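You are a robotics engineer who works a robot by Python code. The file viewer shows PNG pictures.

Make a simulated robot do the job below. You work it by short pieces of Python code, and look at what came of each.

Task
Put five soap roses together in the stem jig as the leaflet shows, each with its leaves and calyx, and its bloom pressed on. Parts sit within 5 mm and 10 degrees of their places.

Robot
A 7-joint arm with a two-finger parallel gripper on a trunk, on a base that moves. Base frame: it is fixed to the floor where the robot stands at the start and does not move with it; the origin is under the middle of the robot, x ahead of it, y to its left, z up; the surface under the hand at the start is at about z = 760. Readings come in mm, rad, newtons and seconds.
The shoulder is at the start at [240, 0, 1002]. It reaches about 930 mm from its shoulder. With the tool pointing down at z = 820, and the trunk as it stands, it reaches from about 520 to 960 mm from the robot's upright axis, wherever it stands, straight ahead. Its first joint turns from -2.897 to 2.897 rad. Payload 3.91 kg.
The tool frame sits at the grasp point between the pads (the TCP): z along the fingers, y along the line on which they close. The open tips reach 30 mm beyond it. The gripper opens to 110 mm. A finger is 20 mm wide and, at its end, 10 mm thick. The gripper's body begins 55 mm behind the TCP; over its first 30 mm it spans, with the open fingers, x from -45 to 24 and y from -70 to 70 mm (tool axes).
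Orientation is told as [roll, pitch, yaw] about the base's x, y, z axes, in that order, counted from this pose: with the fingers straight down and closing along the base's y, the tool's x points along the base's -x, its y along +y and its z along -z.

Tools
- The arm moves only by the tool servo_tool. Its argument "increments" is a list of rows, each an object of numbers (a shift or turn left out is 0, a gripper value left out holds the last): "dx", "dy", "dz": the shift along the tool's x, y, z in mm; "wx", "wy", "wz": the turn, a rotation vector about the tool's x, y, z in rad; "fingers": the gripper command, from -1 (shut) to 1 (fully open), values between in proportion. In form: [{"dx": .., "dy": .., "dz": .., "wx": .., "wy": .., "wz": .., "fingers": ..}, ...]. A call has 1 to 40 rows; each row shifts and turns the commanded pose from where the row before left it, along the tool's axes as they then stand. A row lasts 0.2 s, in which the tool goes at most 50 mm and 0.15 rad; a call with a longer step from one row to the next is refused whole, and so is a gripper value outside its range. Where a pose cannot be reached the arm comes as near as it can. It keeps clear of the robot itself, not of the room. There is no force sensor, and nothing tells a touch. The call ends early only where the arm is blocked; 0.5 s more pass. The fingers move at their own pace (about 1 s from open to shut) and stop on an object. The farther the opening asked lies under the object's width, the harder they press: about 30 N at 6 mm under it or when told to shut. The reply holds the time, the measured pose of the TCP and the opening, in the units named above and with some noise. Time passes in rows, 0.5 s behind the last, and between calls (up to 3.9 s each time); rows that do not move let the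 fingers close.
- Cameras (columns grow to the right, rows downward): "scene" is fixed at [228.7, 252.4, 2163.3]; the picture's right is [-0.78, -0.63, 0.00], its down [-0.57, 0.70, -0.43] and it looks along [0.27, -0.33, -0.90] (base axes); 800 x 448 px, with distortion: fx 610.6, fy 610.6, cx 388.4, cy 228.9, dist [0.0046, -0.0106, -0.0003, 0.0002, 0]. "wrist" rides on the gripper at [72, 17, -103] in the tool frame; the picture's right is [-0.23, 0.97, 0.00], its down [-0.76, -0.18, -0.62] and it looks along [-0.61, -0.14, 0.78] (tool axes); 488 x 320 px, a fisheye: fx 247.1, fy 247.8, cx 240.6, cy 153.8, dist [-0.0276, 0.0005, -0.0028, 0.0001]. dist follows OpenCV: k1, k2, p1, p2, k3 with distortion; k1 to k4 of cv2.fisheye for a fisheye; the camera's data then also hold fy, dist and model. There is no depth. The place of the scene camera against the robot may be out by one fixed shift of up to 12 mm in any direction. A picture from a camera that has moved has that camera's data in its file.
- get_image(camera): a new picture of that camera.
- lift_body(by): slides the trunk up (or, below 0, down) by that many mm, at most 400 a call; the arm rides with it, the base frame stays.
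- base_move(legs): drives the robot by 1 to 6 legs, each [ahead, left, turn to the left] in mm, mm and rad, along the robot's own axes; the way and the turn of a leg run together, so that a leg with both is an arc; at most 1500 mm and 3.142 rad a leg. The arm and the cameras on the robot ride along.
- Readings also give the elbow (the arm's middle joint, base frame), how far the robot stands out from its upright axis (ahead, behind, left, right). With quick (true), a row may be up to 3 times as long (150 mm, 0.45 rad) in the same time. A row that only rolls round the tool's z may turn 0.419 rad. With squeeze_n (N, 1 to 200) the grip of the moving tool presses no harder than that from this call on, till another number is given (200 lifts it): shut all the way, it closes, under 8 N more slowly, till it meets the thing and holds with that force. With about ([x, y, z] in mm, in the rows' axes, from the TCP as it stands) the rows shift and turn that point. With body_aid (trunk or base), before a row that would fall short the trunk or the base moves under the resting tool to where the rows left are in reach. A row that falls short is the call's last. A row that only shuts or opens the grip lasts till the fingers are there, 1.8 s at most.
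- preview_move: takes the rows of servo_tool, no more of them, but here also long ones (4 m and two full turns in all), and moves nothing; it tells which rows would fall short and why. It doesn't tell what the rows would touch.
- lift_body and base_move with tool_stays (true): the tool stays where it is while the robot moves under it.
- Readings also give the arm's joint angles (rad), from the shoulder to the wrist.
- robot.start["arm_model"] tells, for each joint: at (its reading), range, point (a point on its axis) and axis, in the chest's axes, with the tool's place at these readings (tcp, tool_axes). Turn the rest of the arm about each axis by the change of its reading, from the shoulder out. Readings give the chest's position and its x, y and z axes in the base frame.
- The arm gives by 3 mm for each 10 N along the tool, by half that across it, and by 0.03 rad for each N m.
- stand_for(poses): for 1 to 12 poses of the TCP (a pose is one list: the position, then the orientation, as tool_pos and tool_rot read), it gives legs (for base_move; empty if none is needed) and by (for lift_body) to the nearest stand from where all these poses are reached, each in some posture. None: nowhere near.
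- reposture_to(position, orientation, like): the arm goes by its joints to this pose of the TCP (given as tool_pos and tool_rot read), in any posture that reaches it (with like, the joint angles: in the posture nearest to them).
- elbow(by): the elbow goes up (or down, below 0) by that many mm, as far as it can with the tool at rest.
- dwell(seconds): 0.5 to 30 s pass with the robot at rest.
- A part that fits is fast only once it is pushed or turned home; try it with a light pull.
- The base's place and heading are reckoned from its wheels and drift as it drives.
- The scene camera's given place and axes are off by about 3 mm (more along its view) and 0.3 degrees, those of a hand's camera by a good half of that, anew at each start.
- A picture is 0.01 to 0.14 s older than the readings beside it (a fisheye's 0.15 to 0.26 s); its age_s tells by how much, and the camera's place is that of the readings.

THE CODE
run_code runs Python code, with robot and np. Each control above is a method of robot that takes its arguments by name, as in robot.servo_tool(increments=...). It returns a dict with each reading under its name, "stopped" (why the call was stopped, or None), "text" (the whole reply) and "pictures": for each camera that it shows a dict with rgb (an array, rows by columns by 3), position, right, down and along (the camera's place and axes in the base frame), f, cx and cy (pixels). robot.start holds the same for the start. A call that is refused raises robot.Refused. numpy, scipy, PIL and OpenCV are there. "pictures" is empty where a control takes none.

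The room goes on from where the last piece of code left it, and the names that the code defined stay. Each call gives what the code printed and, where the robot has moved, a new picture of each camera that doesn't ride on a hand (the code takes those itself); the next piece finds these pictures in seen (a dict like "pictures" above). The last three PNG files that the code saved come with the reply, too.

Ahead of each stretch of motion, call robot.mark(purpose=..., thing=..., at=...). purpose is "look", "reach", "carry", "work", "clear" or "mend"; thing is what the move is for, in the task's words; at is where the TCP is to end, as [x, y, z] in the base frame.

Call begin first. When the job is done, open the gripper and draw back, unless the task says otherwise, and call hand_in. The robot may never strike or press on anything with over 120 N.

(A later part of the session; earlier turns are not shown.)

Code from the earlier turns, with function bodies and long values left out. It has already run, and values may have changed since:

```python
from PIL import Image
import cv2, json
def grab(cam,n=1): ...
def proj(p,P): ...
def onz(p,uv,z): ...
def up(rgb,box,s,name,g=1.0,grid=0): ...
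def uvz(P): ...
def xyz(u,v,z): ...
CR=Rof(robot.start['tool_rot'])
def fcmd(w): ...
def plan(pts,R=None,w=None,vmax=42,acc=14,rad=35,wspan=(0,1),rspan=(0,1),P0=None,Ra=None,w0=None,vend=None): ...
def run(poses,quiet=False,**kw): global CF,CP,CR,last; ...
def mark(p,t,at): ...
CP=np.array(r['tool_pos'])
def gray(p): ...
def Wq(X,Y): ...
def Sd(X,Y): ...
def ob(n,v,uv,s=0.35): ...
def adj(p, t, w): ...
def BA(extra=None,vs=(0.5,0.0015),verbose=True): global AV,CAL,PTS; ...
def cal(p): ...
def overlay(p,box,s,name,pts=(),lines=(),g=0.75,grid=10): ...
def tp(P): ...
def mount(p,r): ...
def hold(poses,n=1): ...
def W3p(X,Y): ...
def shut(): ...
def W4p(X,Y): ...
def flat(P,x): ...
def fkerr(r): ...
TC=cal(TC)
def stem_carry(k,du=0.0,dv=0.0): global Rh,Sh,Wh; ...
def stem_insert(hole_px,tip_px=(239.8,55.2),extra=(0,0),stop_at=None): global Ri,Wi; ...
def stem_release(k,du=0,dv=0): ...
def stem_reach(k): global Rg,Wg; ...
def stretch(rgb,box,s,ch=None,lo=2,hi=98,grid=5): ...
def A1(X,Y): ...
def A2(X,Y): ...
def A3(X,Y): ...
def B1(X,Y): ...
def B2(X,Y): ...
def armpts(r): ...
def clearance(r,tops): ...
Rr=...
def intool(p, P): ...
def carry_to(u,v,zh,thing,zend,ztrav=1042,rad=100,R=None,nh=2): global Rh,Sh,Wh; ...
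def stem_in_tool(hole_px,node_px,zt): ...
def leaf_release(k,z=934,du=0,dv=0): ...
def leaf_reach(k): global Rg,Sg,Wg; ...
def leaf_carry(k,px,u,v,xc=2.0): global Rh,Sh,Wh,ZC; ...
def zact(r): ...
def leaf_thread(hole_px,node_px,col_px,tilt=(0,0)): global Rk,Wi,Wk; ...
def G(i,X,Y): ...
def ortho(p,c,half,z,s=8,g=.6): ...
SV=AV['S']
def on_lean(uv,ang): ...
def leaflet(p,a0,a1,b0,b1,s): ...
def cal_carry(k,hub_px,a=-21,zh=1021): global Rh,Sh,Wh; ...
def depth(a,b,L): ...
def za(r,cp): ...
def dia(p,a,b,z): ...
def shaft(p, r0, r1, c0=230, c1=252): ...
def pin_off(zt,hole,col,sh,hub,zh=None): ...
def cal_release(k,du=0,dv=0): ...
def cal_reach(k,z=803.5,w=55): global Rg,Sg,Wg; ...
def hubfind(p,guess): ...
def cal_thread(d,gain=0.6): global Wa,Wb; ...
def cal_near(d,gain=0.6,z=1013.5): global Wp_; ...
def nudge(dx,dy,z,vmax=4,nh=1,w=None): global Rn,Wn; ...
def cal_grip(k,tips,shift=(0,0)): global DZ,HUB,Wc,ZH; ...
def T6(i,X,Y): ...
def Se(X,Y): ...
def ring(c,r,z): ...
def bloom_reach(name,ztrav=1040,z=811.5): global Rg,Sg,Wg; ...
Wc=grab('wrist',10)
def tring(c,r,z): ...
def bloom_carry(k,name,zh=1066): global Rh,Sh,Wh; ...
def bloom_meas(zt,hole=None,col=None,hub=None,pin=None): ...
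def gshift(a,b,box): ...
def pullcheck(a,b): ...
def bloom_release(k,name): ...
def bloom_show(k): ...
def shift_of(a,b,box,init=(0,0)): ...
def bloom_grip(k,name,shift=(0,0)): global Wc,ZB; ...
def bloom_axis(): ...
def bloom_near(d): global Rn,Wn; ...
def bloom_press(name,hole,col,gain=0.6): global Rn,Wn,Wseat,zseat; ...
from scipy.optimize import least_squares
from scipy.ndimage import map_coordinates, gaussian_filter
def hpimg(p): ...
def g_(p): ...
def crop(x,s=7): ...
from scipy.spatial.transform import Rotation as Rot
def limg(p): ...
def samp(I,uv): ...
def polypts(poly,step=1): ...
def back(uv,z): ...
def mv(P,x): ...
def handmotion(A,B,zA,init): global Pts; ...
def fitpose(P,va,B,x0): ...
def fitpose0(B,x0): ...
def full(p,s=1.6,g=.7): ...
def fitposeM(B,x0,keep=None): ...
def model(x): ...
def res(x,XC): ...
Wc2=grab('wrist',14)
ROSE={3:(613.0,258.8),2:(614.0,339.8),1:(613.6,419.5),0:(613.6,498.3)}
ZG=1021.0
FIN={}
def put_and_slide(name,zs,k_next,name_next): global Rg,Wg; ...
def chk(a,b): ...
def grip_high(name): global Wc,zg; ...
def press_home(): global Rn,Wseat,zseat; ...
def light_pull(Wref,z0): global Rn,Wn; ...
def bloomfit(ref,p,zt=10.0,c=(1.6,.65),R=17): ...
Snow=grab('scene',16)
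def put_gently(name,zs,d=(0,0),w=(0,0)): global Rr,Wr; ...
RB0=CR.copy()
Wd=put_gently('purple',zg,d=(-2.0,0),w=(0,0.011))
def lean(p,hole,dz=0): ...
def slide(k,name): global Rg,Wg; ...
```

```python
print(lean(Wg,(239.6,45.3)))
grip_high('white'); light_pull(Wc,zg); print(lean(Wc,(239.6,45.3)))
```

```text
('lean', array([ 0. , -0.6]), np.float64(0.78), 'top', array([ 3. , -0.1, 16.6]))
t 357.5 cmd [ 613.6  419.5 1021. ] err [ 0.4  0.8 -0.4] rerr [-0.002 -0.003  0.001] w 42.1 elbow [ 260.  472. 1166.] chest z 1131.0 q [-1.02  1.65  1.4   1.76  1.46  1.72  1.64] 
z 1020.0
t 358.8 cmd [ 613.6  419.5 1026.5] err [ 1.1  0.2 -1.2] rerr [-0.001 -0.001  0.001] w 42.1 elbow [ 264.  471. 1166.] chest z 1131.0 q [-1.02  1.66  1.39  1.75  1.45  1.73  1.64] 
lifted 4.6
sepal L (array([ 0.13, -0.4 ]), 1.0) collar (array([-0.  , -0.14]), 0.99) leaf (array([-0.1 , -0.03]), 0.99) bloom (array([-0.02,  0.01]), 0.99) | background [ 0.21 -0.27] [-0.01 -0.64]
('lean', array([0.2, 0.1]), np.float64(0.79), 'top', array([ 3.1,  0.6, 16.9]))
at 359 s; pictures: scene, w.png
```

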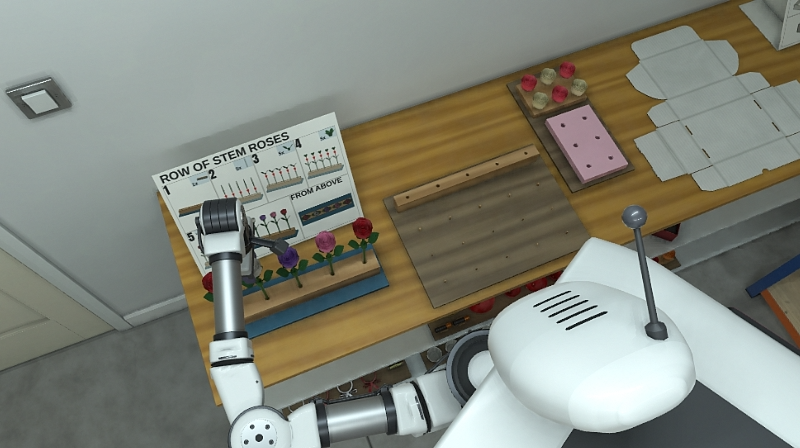

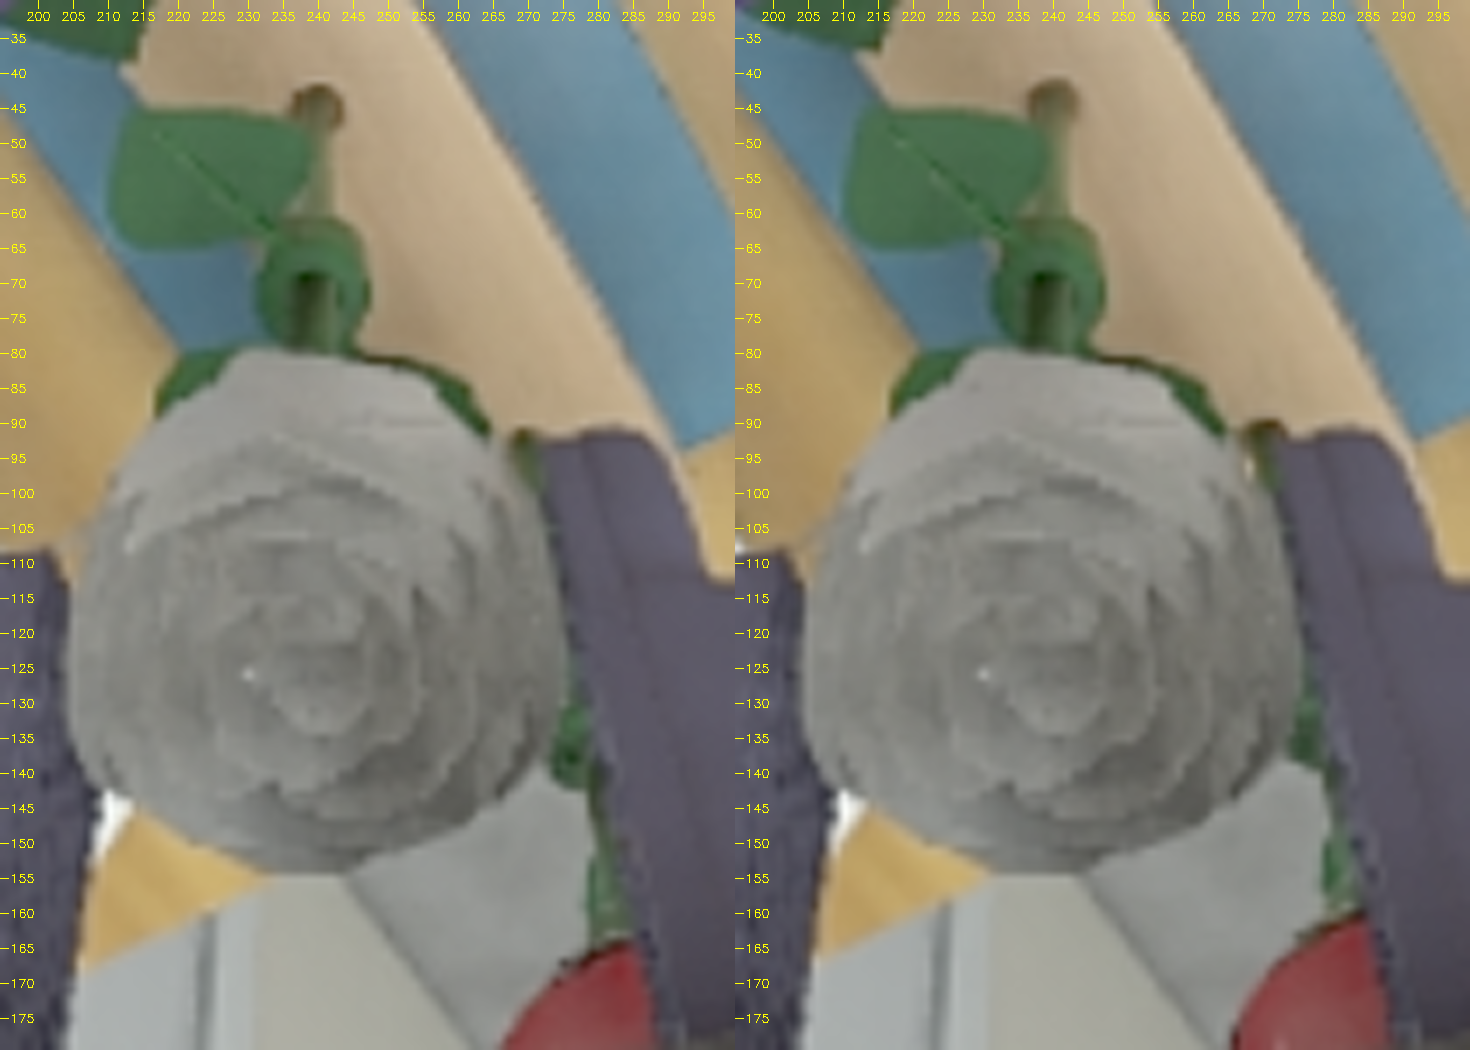

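```python
Wd=put_gently('white',zg+.4); FIN[1]=(Wr,Rr); print(bloomfit(Wc2,Wd),bloomfit(Wc2,Wr))
x,_=bloomfit(Wc2,Wr); x0,_=bloomfit(Wc2,Wd)
if np.hypot(*(x-x0)[:2])<3.3:
    slide(0,'red')
    Image.fromarray(np.hstack([up(p['rgb'],(160,0,330,190),5,None,g=0.55,grid=10) for p in (Wr,Wg)])).save('w.png')
```

```text
t 359.9 cmd [ 613.6  419.5 1019.1] err [-0.5  0.8  1.7] rerr [-0.001 -0.001  0.001] w 42.1 elbow [ 259.  473. 1168.] chest z 1131.2 q [-1.02  1.65  1.4   1.76  1.46  1.72  1.64] 
t 362.5 cmd [ 613.6  419.5 1019.1] err [ 0.2  0.5 -1.2] rerr [-0.001 -0.001  0.001] w 83.7 elbow [ 258.  474. 1165.] chest z 1131.0 q [-1.02  1.65  1.4   1.76  1.46  1.72  1.64] 
(array([-1.55, -0.02,  1.61, -0.01]), np.float64(0.79)) (array([-1.28,  0.29, -1.11, -0.02]), np.float64(0.77))
t 364.6 cmd [ 613.6  498.3 1021. ] err [-0.5  0.7 -2. ] rerr [-0.001 -0.001  0.001] w 83.7 elbow [ 259.  472. 1166.] chest z 1131.0 q [-1.03  1.65  1.42  1.55  1.49  1.72  1.86] 
(array([-1.49,  0.02, -0.88, -0.02]), np.float64(0.73))
at 365 s; pictures: scene, w.png
```

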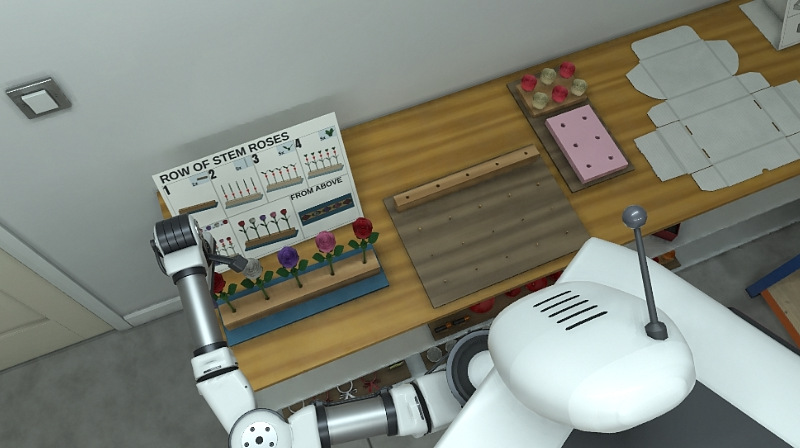

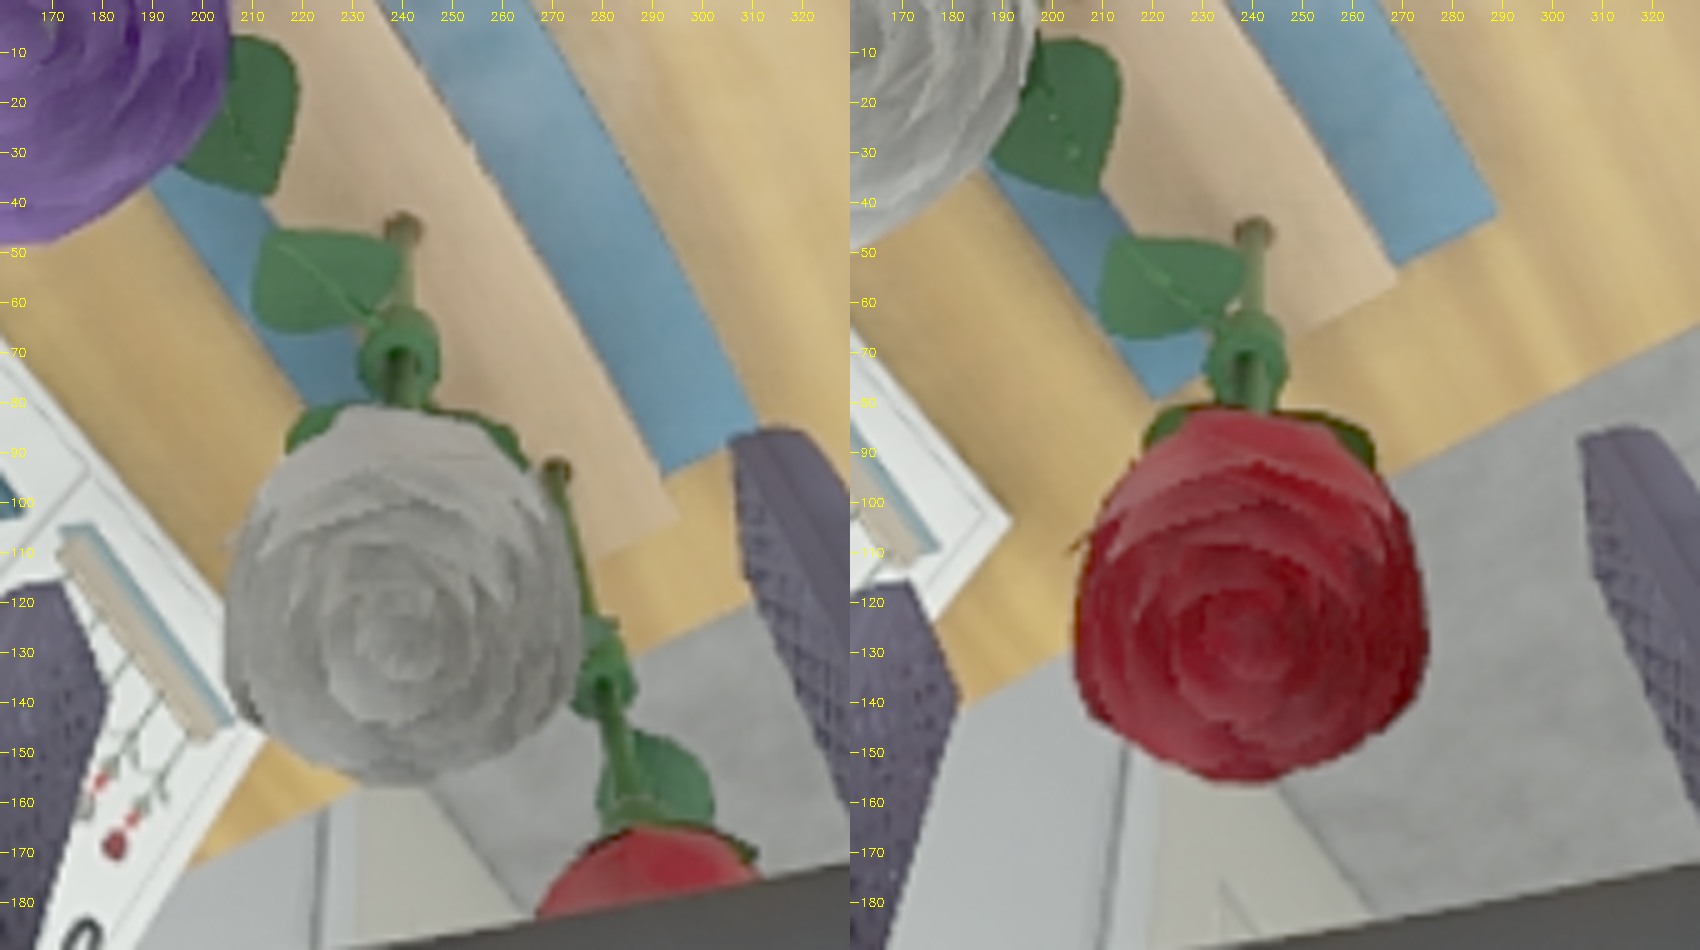

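```python
print('white',lean(Wr,(240.2,45.6))); print('red',lean(Wg,(240.2,46.2)))
grip_high('red'); light_pull(Wc,zg)
```

```text
white ('lean', array([ 0.7, -0.6]), np.float64(0.77), 'top', array([ 3.4,  0.9, 14.2]))
red ('lean', array([ 1.6, -0.8]), np.float64(0.73), 'top', array([ 3.2,  0.6, 14.4]))
t 367.2 cmd [ 613.6  498.3 1021. ] err [-0.5  0.8 -2. ] rerr [-0.001 -0.001  0.001] w 41.9 elbow [ 259.  472. 1166.] chest z 1131.0 q [-1.03  1.65  1.42  1.55  1.49  1.72  1.86] 
z 1018.4
t 368.3 cmd [ 613.6  498.3 1024.8] err [ 0.2  1.3 -0.8] rerr [-0.001 -0.001  0.001] w 41.9 elbow [ 259.  473. 1169.] chest z 1131.0 q [-1.03  1.66  1.41  1.55  1.48  1.73  1.86] 
lifted 5.0
sepal L (array([-0.19,  0.13]), 1.0) collar (array([-0.04, -0.12]), 1.0) leaf (array([ 0.07, -0.15]), 1.0) bloom (array([-0.04, -0.02]), 0.98) | background [0.09 0.06] [-0.26 -1.02]
at 368 s; pictures: scene, w.png
```

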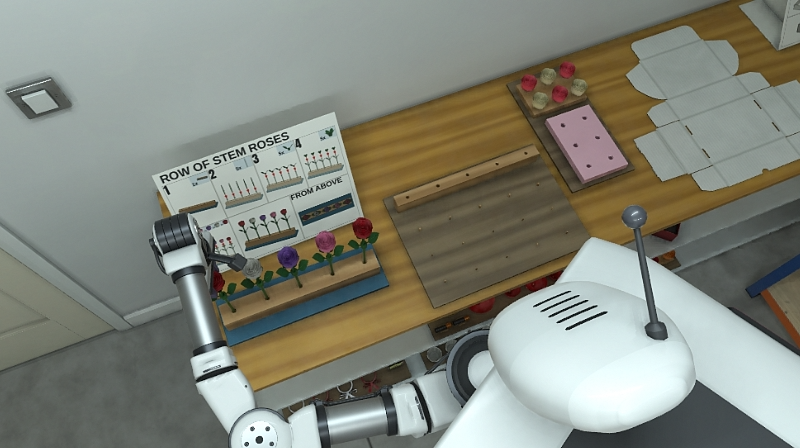

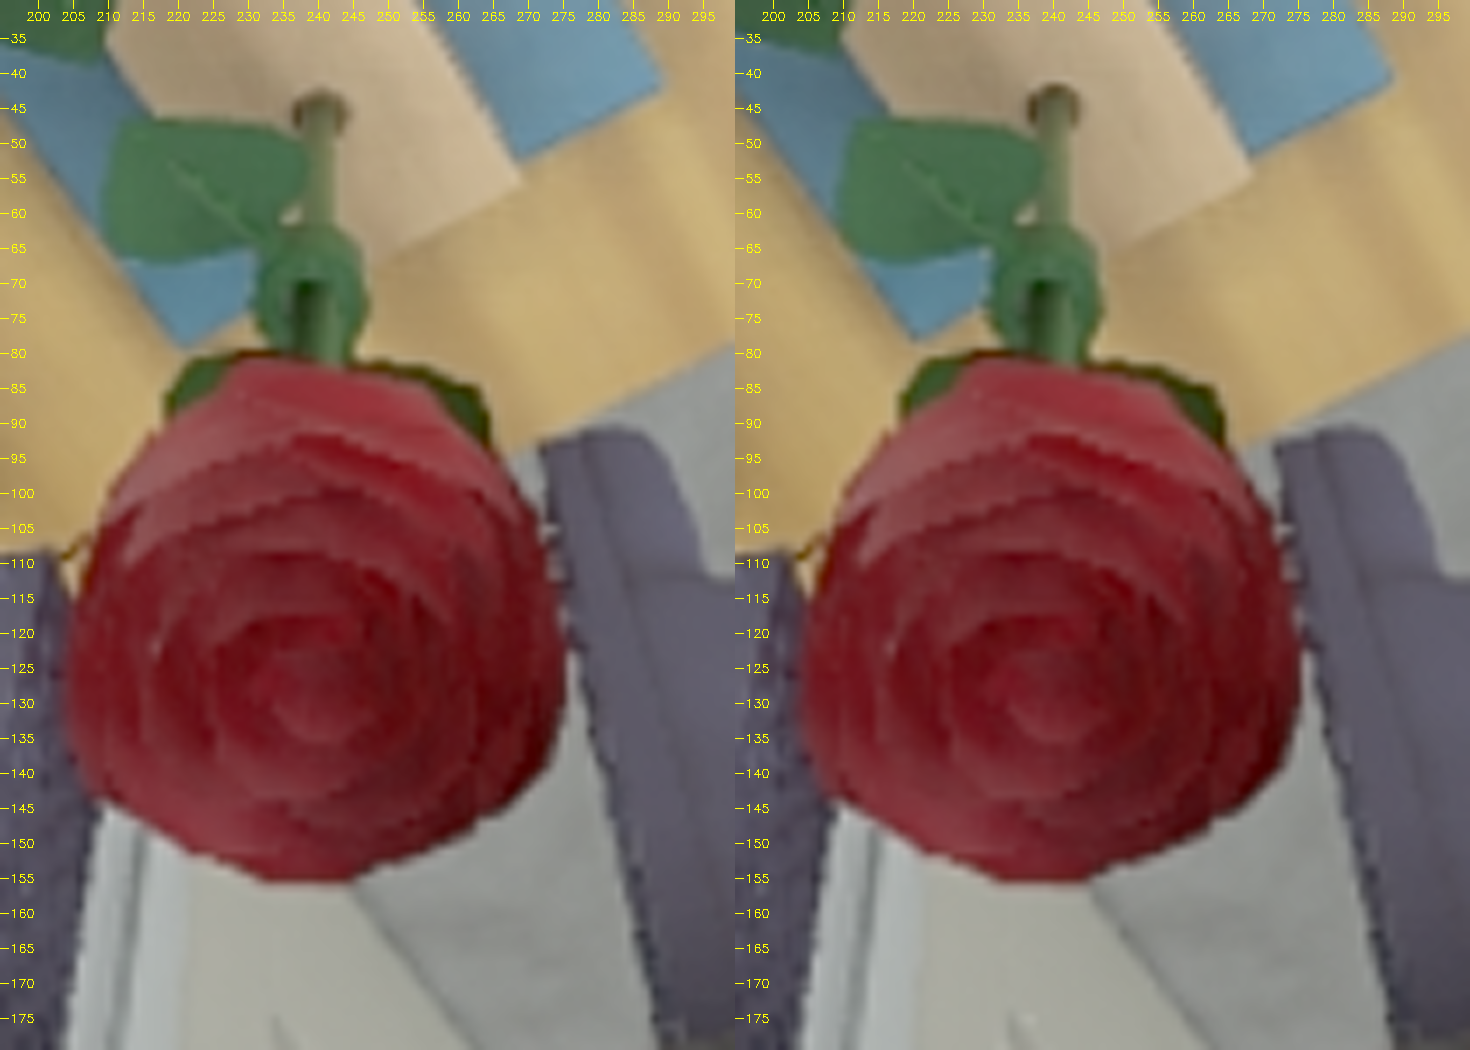

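```python
Wd=put_gently('red',zg+.7); FIN[0]=(Wr,Rr); print(bloomfit(Wc2,Wd),bloomfit(Wc2,Wr))
Snow2=grab('scene',30); up(Snow2['rgb'],(235,205,395,310),10,'s.png',g=.8,grid=5);
```

```text
t 369.4 cmd [ 613.6  498.3 1017.8] err [-0.7 -0.2  0.8] rerr [ 0.001 -0.001  0.001] w 41.9 elbow [ 258.  472. 1164.] chest z 1131.1 q [-1.03  1.65  1.42  1.55  1.49  1.72  1.86] 
t 371.6 cmd [ 613.6  498.3 1017.8] err [-0.3  1.1 -1.9] rerr [-0.001 -0.001  0.001] w 84.0 elbow [ 255.  477. 1165.] chest z 1131.0 q [-1.03  1.65  1.42  1.55  1.49  1.72  1.86] 
(array([-1.65, -0.02, -0.17, -0.02]), np.float64(0.74)) (array([-1.52,  0.15, -2.89, -0.01]), np.float64(0.77))
at 372 s; pictures: scene, w.png, s.png
```

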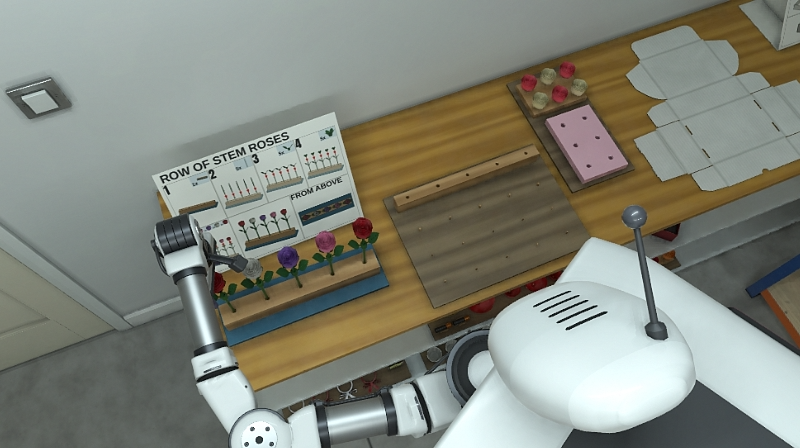

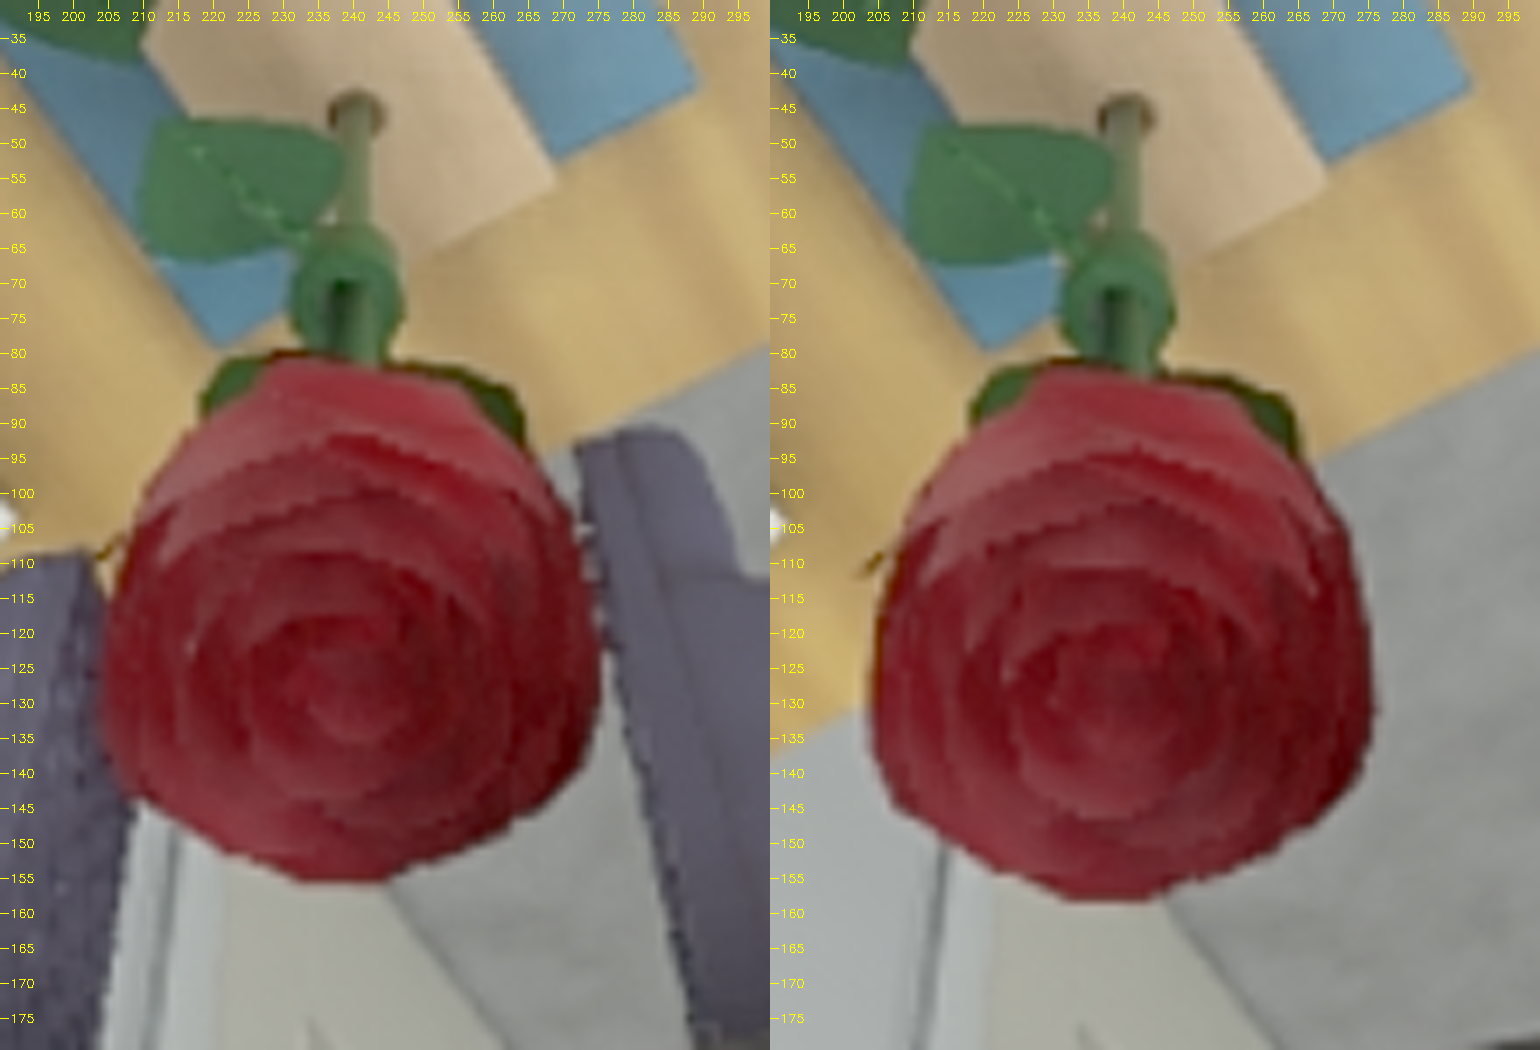

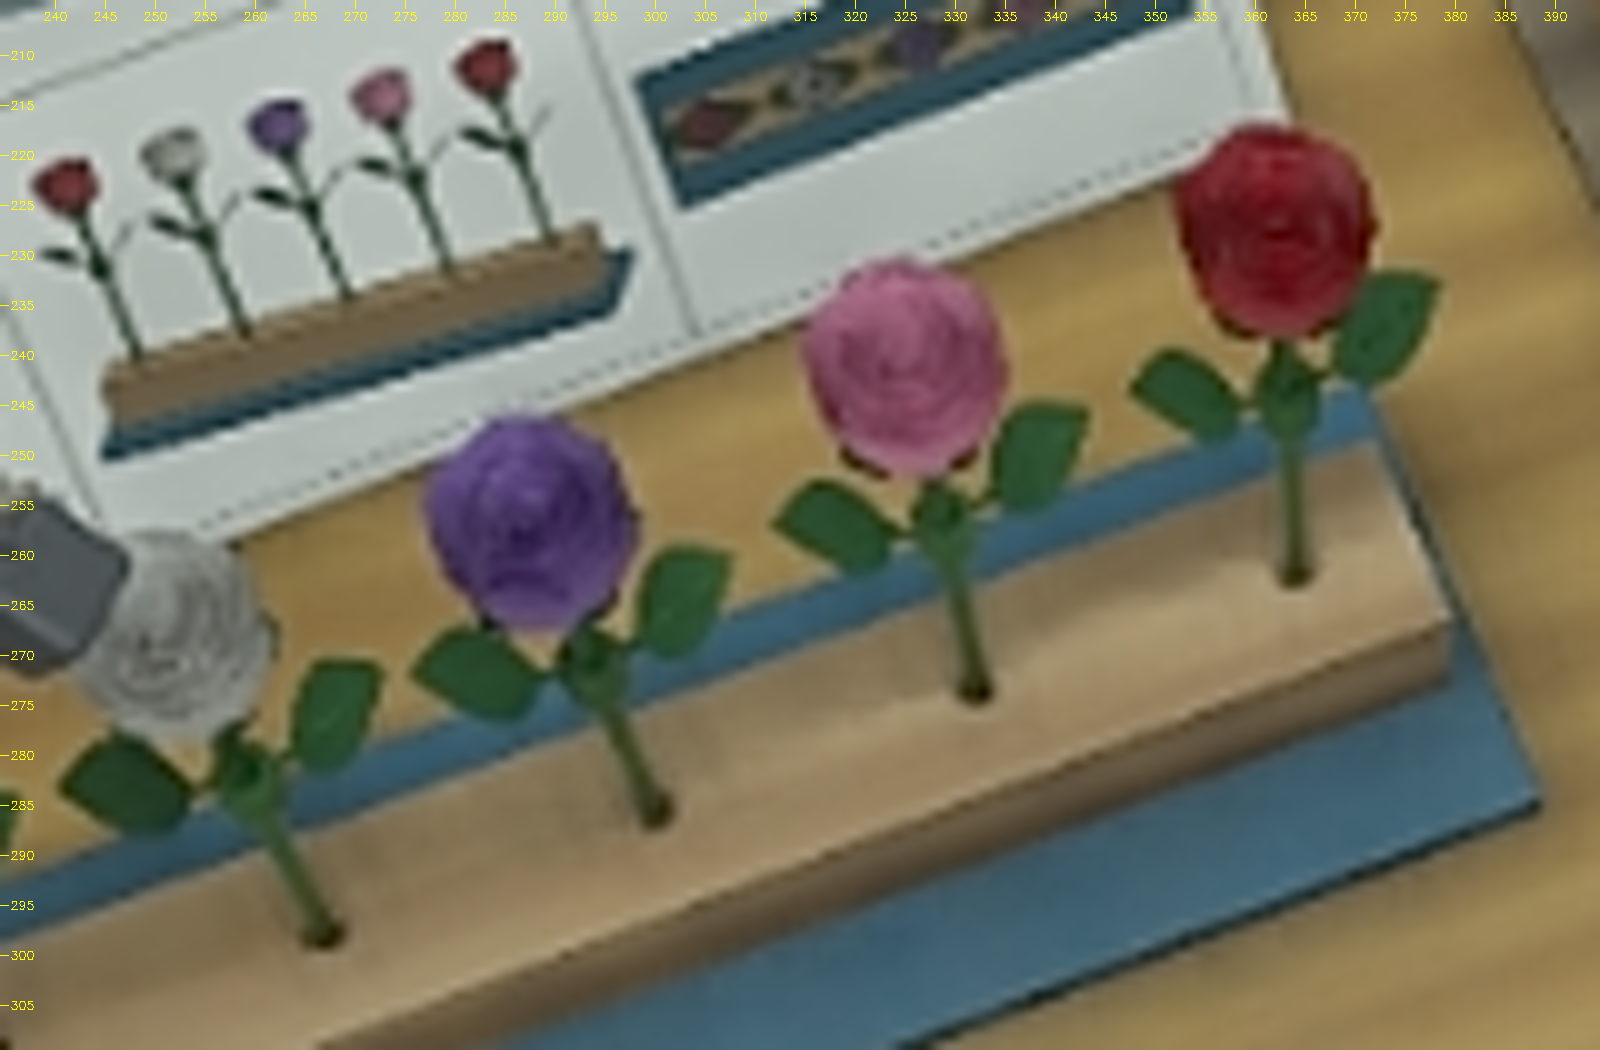

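```python
def bloom_cent(S,c0,kind):
    s=8; x0,y0=int(c0[0])-15,int(c0[1])-15
    I=cv2.resize(S['rgb'][y0:y0+30,x0:x0+30].astype(np.float32),None,fx=s,fy=s,interpolation=cv2.INTER_CUBIC); r,g,b=I[...,0],I[...,1],I[...,2]
    m={'red':(r-g)/(r+g+20)>.33,'pink':((r-g)/(r+g+20)>.1)&(b>g*.95),'purple':(b-g)/(b+g+20)>.11}[kind]
    n,lab=cv2.connectedComponents(m.astype(np.uint8)); m=lab==lab[120,120]
    cs,_=cv2.findContours(m.astype(np.uint8),cv2.RETR_EXTERNAL,cv2.CHAIN_APPROX_NONE); mm=cv2.moments(max(cs,key=len))
    return np.array([x0+(mm['m10']/mm['m00']+.5)/s-.5,y0+(mm['m01']/mm['m00']+.5)/s-.5]), round(2*np.sqrt(mm['m00']/np.pi)/s,1)
HP={0:(233.7,310.7),1:(266.7,298.0),2:(299.9,285.5),3:(332.0,273.5),4:(363.9,261.7)}
HU={k:uvz(onz(SV,HP[k],812)) for k in HP}; print({k:v[:2].round(1).tolist() for k,v in HU.items()})
def report(S,ks):
    for k,c0,kind in ((0,(213,281),'red'),(2,(288,256),'purple'),(3,(325,241),'pink'),(4,(362,227),'red')):
        if k in ks:
            c,d=bloom_cent(S,c0,kind); print(k,kind,c.round(2),d,'offset u,v',(uvz(onz(SV,c,991))-HU[k])[:2].round(1))
print('now'); report(Snow2,(2,3,4)); print('t349'); report(Snow,(0,4)); print('t301'); report(Sg,(0,2,3))
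for k,(L_,R_) in {1:((240.3,283.3),(272.7,271)),2:((275.7,271.8),(307.8,260)),3:((311.7,257),(343.3,245.2)),4:((347.5,243.2),(378.3,232.5))}.items():
    a,b=uvz(onz(SV,L_,937)),uvz(onz(SV,R_,937)); print(k,'leaf yaw',round(np.degrees(np.arctan2(b[0]-a[0],a[1]-b[1])),1),'span',round(np.linalg.norm(a-b),1))
```

```text
{0: [611.6, 500.7], 1: [612.6, 421.4], 2: [613.0, 340.3], 3: [613.2, 260.5], 4: [613.0, 179.8]}
now
2 purple [287.58 256.67] 20.2 offset u,v [-1.3  2.4]
3 pink [325.03 241.04] 20.2 offset u,v [ 3.  -1.7]
4 red [362.01 227.51] 19.5 offset u,v [ 3.5 -4.3]
t349
0 red [213.18 281.98] 20.8 offset u,v [ 3.6 -0.5]
4 red [362.02 227.6 ] 19.5 offset u,v [ 3.3 -4.2]
t301
0 red [213.17 281.99] 20.8 offset u,v [ 3.6 -0.5]
2 purple [289.33 252.48] 20.2 offset u,v [ 6.4 -3.9]
3 pink [324.7 241.3] 20.2 offset u,v [ 2.7 -0.9]
1 leaf yaw 0.8 span 72.3
2 leaf yaw 0.1 span 72.7
3 leaf yaw 0.5 span 73.2
4 leaf yaw -1.0 span 72.1
at 372 s; pictures: none, as the robot has not moved
```

```python
print('red',lean(Wr,(240.4,46.5)))
ROSE[2]=(613.6,340.6)
P=xyz(*ROSE[2],ZG); mark('mend','purple rose',P)
poses=plan([P],R=RB0,vmax=30,acc=9,vend=4)
Rg=run(hold(poses,2)); Wg=grab('wrist',12); print(bloomfit(Wc2,Wg))
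up(Wg['rgb'],(190,25,310,175),8,'w.png',g=0.55,grid=5);
```

```text
red ('lean', array([ 1.4, -1.2]), np.float64(0.77), 'top', array([ 3.1,  0.8, 12.4]))
t 374.3 cmd [ 613.6  340.6 1021. ] err [-2.8  0.7 -0.5] rerr [ 0.001 -0.001  0.001] w 84.0 elbow [ 277.  472. 1170.] chest z 1134.1 q [-0.97  1.65  1.39  1.92  1.44  1.72  1.42] 
(array([-2.31,  3.36,  1.52, -0.05]), np.float64(0.72))
at 374 s; pictures: scene, w.png
```

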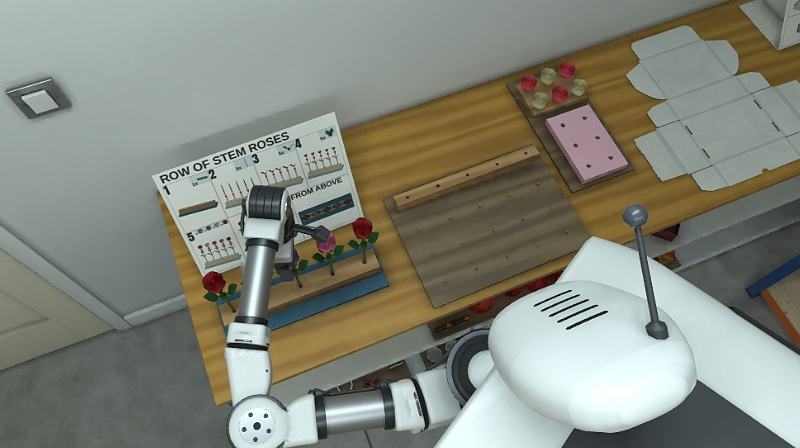

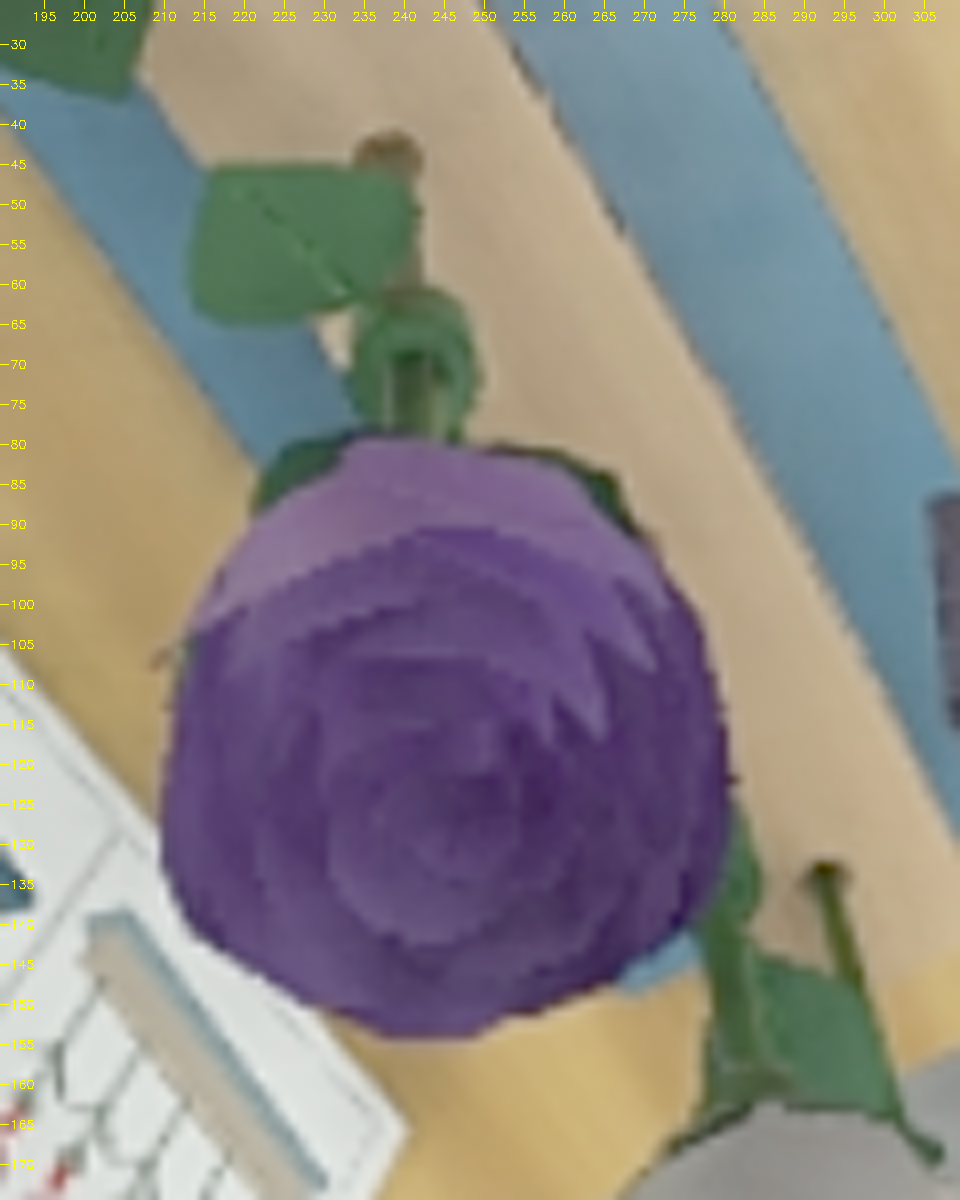

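```python
print(lean(Wg,(238.0,44.2)), Rg['tool_rot'], fkerr(Rg), Wg['position'], Rg['tool_pos'])
print('stable ones, lean:', lean(FIN[0][0],(240.4,46.5))[1], lean(FIN[1][0],(240.2,45.6))[1], lean(FIN[3][0],(240.2,47.8))[1])
```

```text
('lean', array([-2.1,  5. ]), np.float64(0.72), 'top', array([ 2.3,  4. , 16.8])) [-0.001, -0.001, 0.752] [-1.6  0.9 -1.3] [ 636.4  -35.4 1123.7] [699.7, 3.0, 1020.5]
stable ones, lean: [ 1.4 -1.2] [ 0.7 -0.6] [ 0.4 -1.1]
at 374 s; pictures: none, as the robot has not moved
```

```python
RV=RB0@Rot.from_rotvec([0,0,.45]).as_matrix()
P=CP+CR@np.array([2.0,-3.0,0]); mark('mend','purple rose',P)
Rg=run(hold(plan([P],R=RV,w=64,vmax=1.2,acc=1.2),2)); Wg=grab('wrist',14)
def bloomfit2(ref,p,yaw0,zt=15.3,c=(4.0,.63),R=15):
    g=np.mgrid[-R:R+.1:.6,-R:R+.1:.6].reshape(2,-1).T; g=g[np.hypot(*g.T)<R]
    P=np.c_[g+c,np.full(len(g),zt)]
    a=map_coordinates(hpimg(ref),proj(TC,P)[:,::-1].T,order=1); a=(a-a.mean())/a.std(); I=hpimg(p)
    def res(x):
        cs,sn=np.cos(x[3]),np.sin(x[3]); Q=np.c_[g@np.array([[cs,sn],[-sn,cs]])+c+x[:2],np.full(len(g),zt+x[2])]
        b=map_coordinates(I,proj(TC,Q)[:,::-1].T,order=1); b=(b-b.mean())/b.std(); return a-b
    cand=sorted((np.sum(res(np.array([dx,dy,dz,yaw0]))**2),dx,dy,dz) for dx in np.arange(-8,8,1.) for dy in np.arange(-8,10.1,1.) for dz in (-2,1.5))[:4]
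    best=min((least_squares(res,[dx,dy,dz,yaw0],x_scale=[1,1,1,.05],jac='3-point') for _,dx,dy,dz in cand),key=lambda r:r.cost)
    return best.x.round(2), round(1-best.cost/len(g),2)
print(bloomfit2(Wc2,Wg,-.5),fkerr(Rg))
up(Wg['rgb'],(190,25,310,175),8,'w.png',g=0.55,grid=5);
```

```text
t 376.2 cmd [ 615.8  337.8 1021. ] err [-0.3  0.2 -0.8] rerr [-0.     0.003  0.002] w 65.7 elbow [ 282.  470. 1182.] chest z 1130.9 q [-0.96  1.68  1.41  1.92  1.41  1.69  1.87] 
(array([-1.09,  6.15,  1.  , -0.53]), np.float64(0.35)) [ 0.2  1.  -1.9]
at 376 s; pictures: scene, w.png
```

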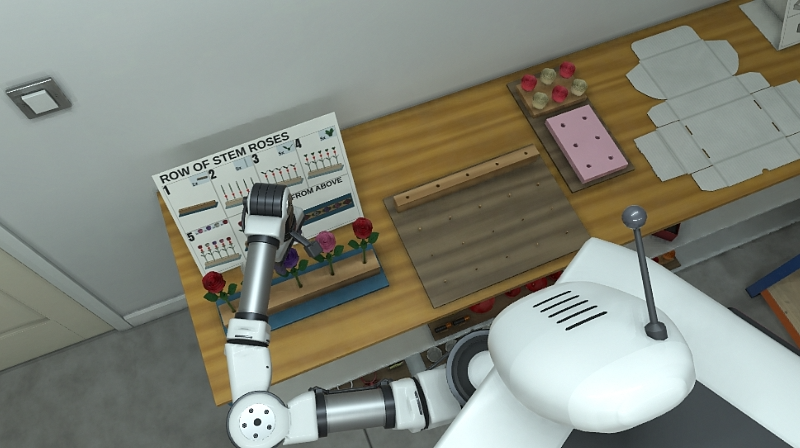

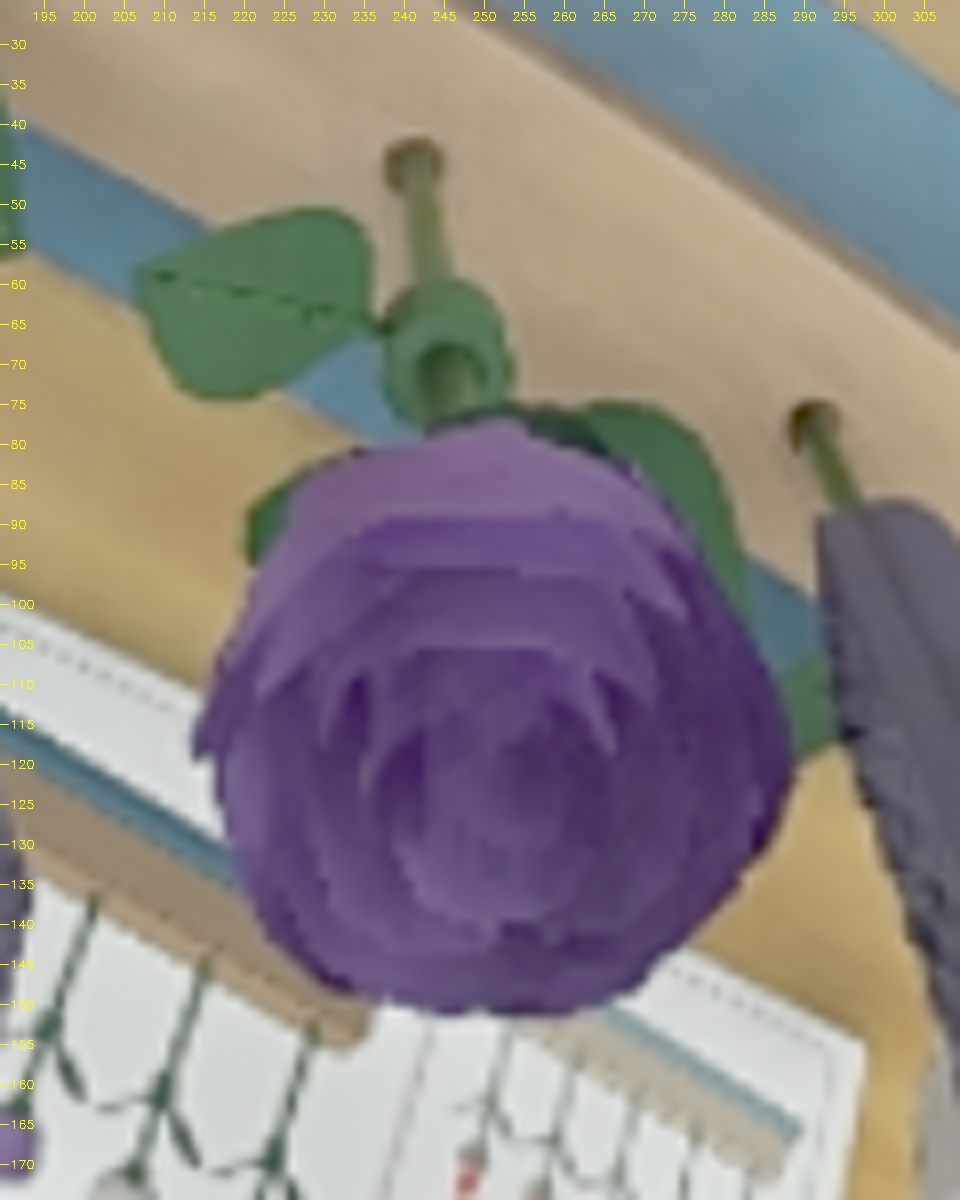

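```python
def lean2(p,hole,yaw0=-.5):
    x,cc=bloomfit2(Wc2,p,yaw0); top=np.array([4.65+x[0],0.63+x[1],15.3+x[2]])
    H=onz(TC,hole,top[2]+192.7)
    Rw=np.c_[p['right'],p['down'],p['along']]@np.linalg.inv(np.c_[TC['right'],TC['down'],TC['along']])
    return 'lean',((RV.T@(Rw@(top-H)))[:2]-[.5,-.2]).round(1), cc, 'top',top.round(1),'hole',H.round(1)
L0=lean2(Wg,(241.2,45.2)); print(L0)
mark('mend','purple rose',CP)
Rg=run([(CP,CR,-1.0)]+[(CP,CR,None)]*2,squeeze_n=5); Wc=grab('wrist',14); print(lean2(Wc,(241.2,45.2)))
Image.fromarray(np.hstack([up(p['rgb'],(190,30,300,180),7,None,g=0.6,grid=5) for p in (Wg,Wc)])).save('w.png')
```

```text
('lean', array([0.5, 4.7]), np.float64(0.35), 'top', array([ 3.6,  6.8, 16.3]), 'hole', array([  2.8,   2.3, 209. ]))
t 378.8 cmd [ 615.8  337.8 1021. ] err [-0.3  0.2 -0.8] rerr [-0.     0.003  0.002] w 42.2 elbow [ 282.  470. 1182.] chest z 1130.9 q [-0.96  1.68  1.41  1.92  1.41  1.69  1.87] 
('lean', array([ 0.7, -2.2]), np.float64(0.38), 'top', array([ 3.9, -0.1, 15.6]), 'hole', array([  2.9,   2.3, 208.3]))
at 379 s; pictures: scene, w.png
```

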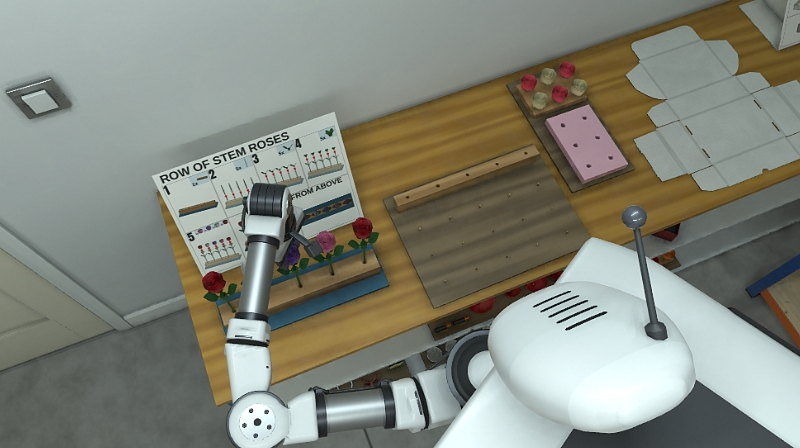

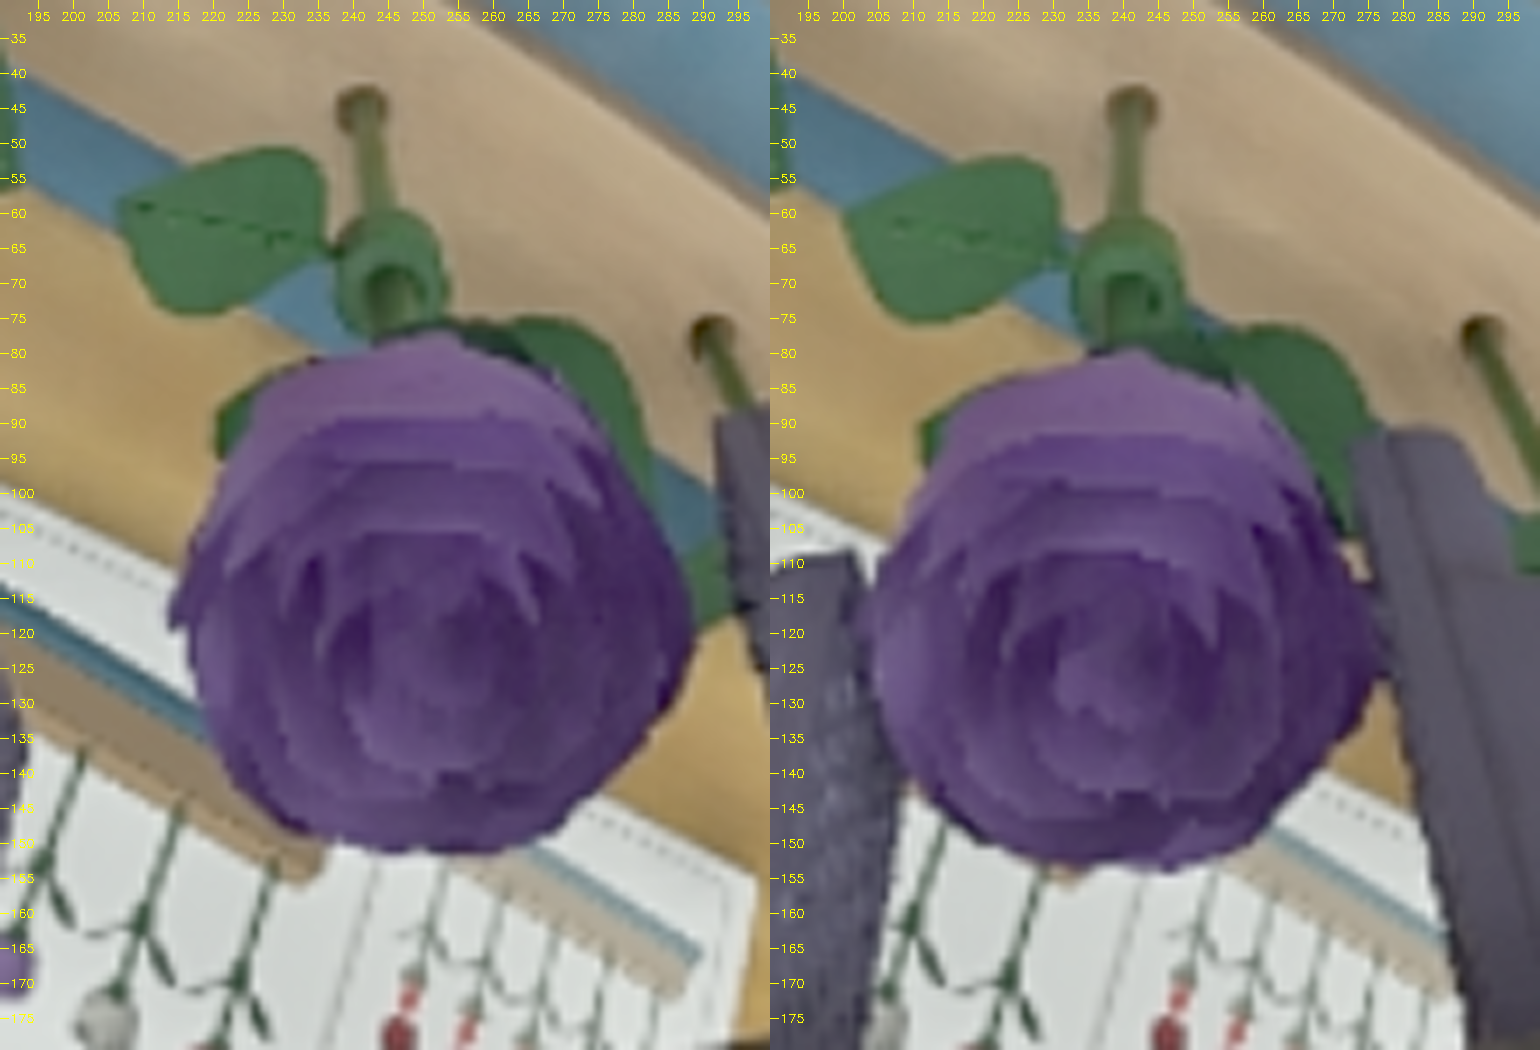

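```python
mark('clear','purple rose',CP)
Rr=run([(CP,CR,fcmd(46.5))]+[(CP,CR,None)]*3); Wr1=grab('wrist',10); print(lean2(Wr1,(241.2,45.2)))
Rr=run([(CP,CR,fcmd(66))]+[(CP,CR,None)]*4); Wr=grab('wrist',12); print(lean2(Wr,(241.2,45.2)))
Image.fromarray(np.hstack([up(p['rgb'],(190,30,300,180),7,None,g=0.6,grid=5) for p in (Wr1,Wr)])).save('w.png')
```

```text
t 380.2 cmd [ 615.8  337.8 1021. ] err [-0.3  0.2 -0.8] rerr [-0.     0.003  0.002] w 46.2 elbow [ 282.  470. 1182.] chest z 1130.9 q [-0.96  1.68  1.41  1.92  1.41  1.69  1.87] 
('lean', array([ 0.7, -2.4]), np.float64(0.37), 'top', array([ 3.9, -0.2, 15.6]), 'hole', array([  2.9,   2.3, 208.3]))
t 382.0 cmd [ 615.8  337.8 1021. ] err [-0.3  0.2 -0.8] rerr [-0.     0.003  0.002] w 66.0 elbow [ 282.  470. 1182.] chest z 1130.9 q [-0.96  1.68  1.41  1.92  1.41  1.69  1.87] 
('lean', array([ 0.7, -2.3]), np.float64(0.36), 'top', array([ 3.8, -0.2, 15.8]), 'hole', array([  2.9,   2.3, 208.4]))
at 382 s; pictures: scene, w.png
```

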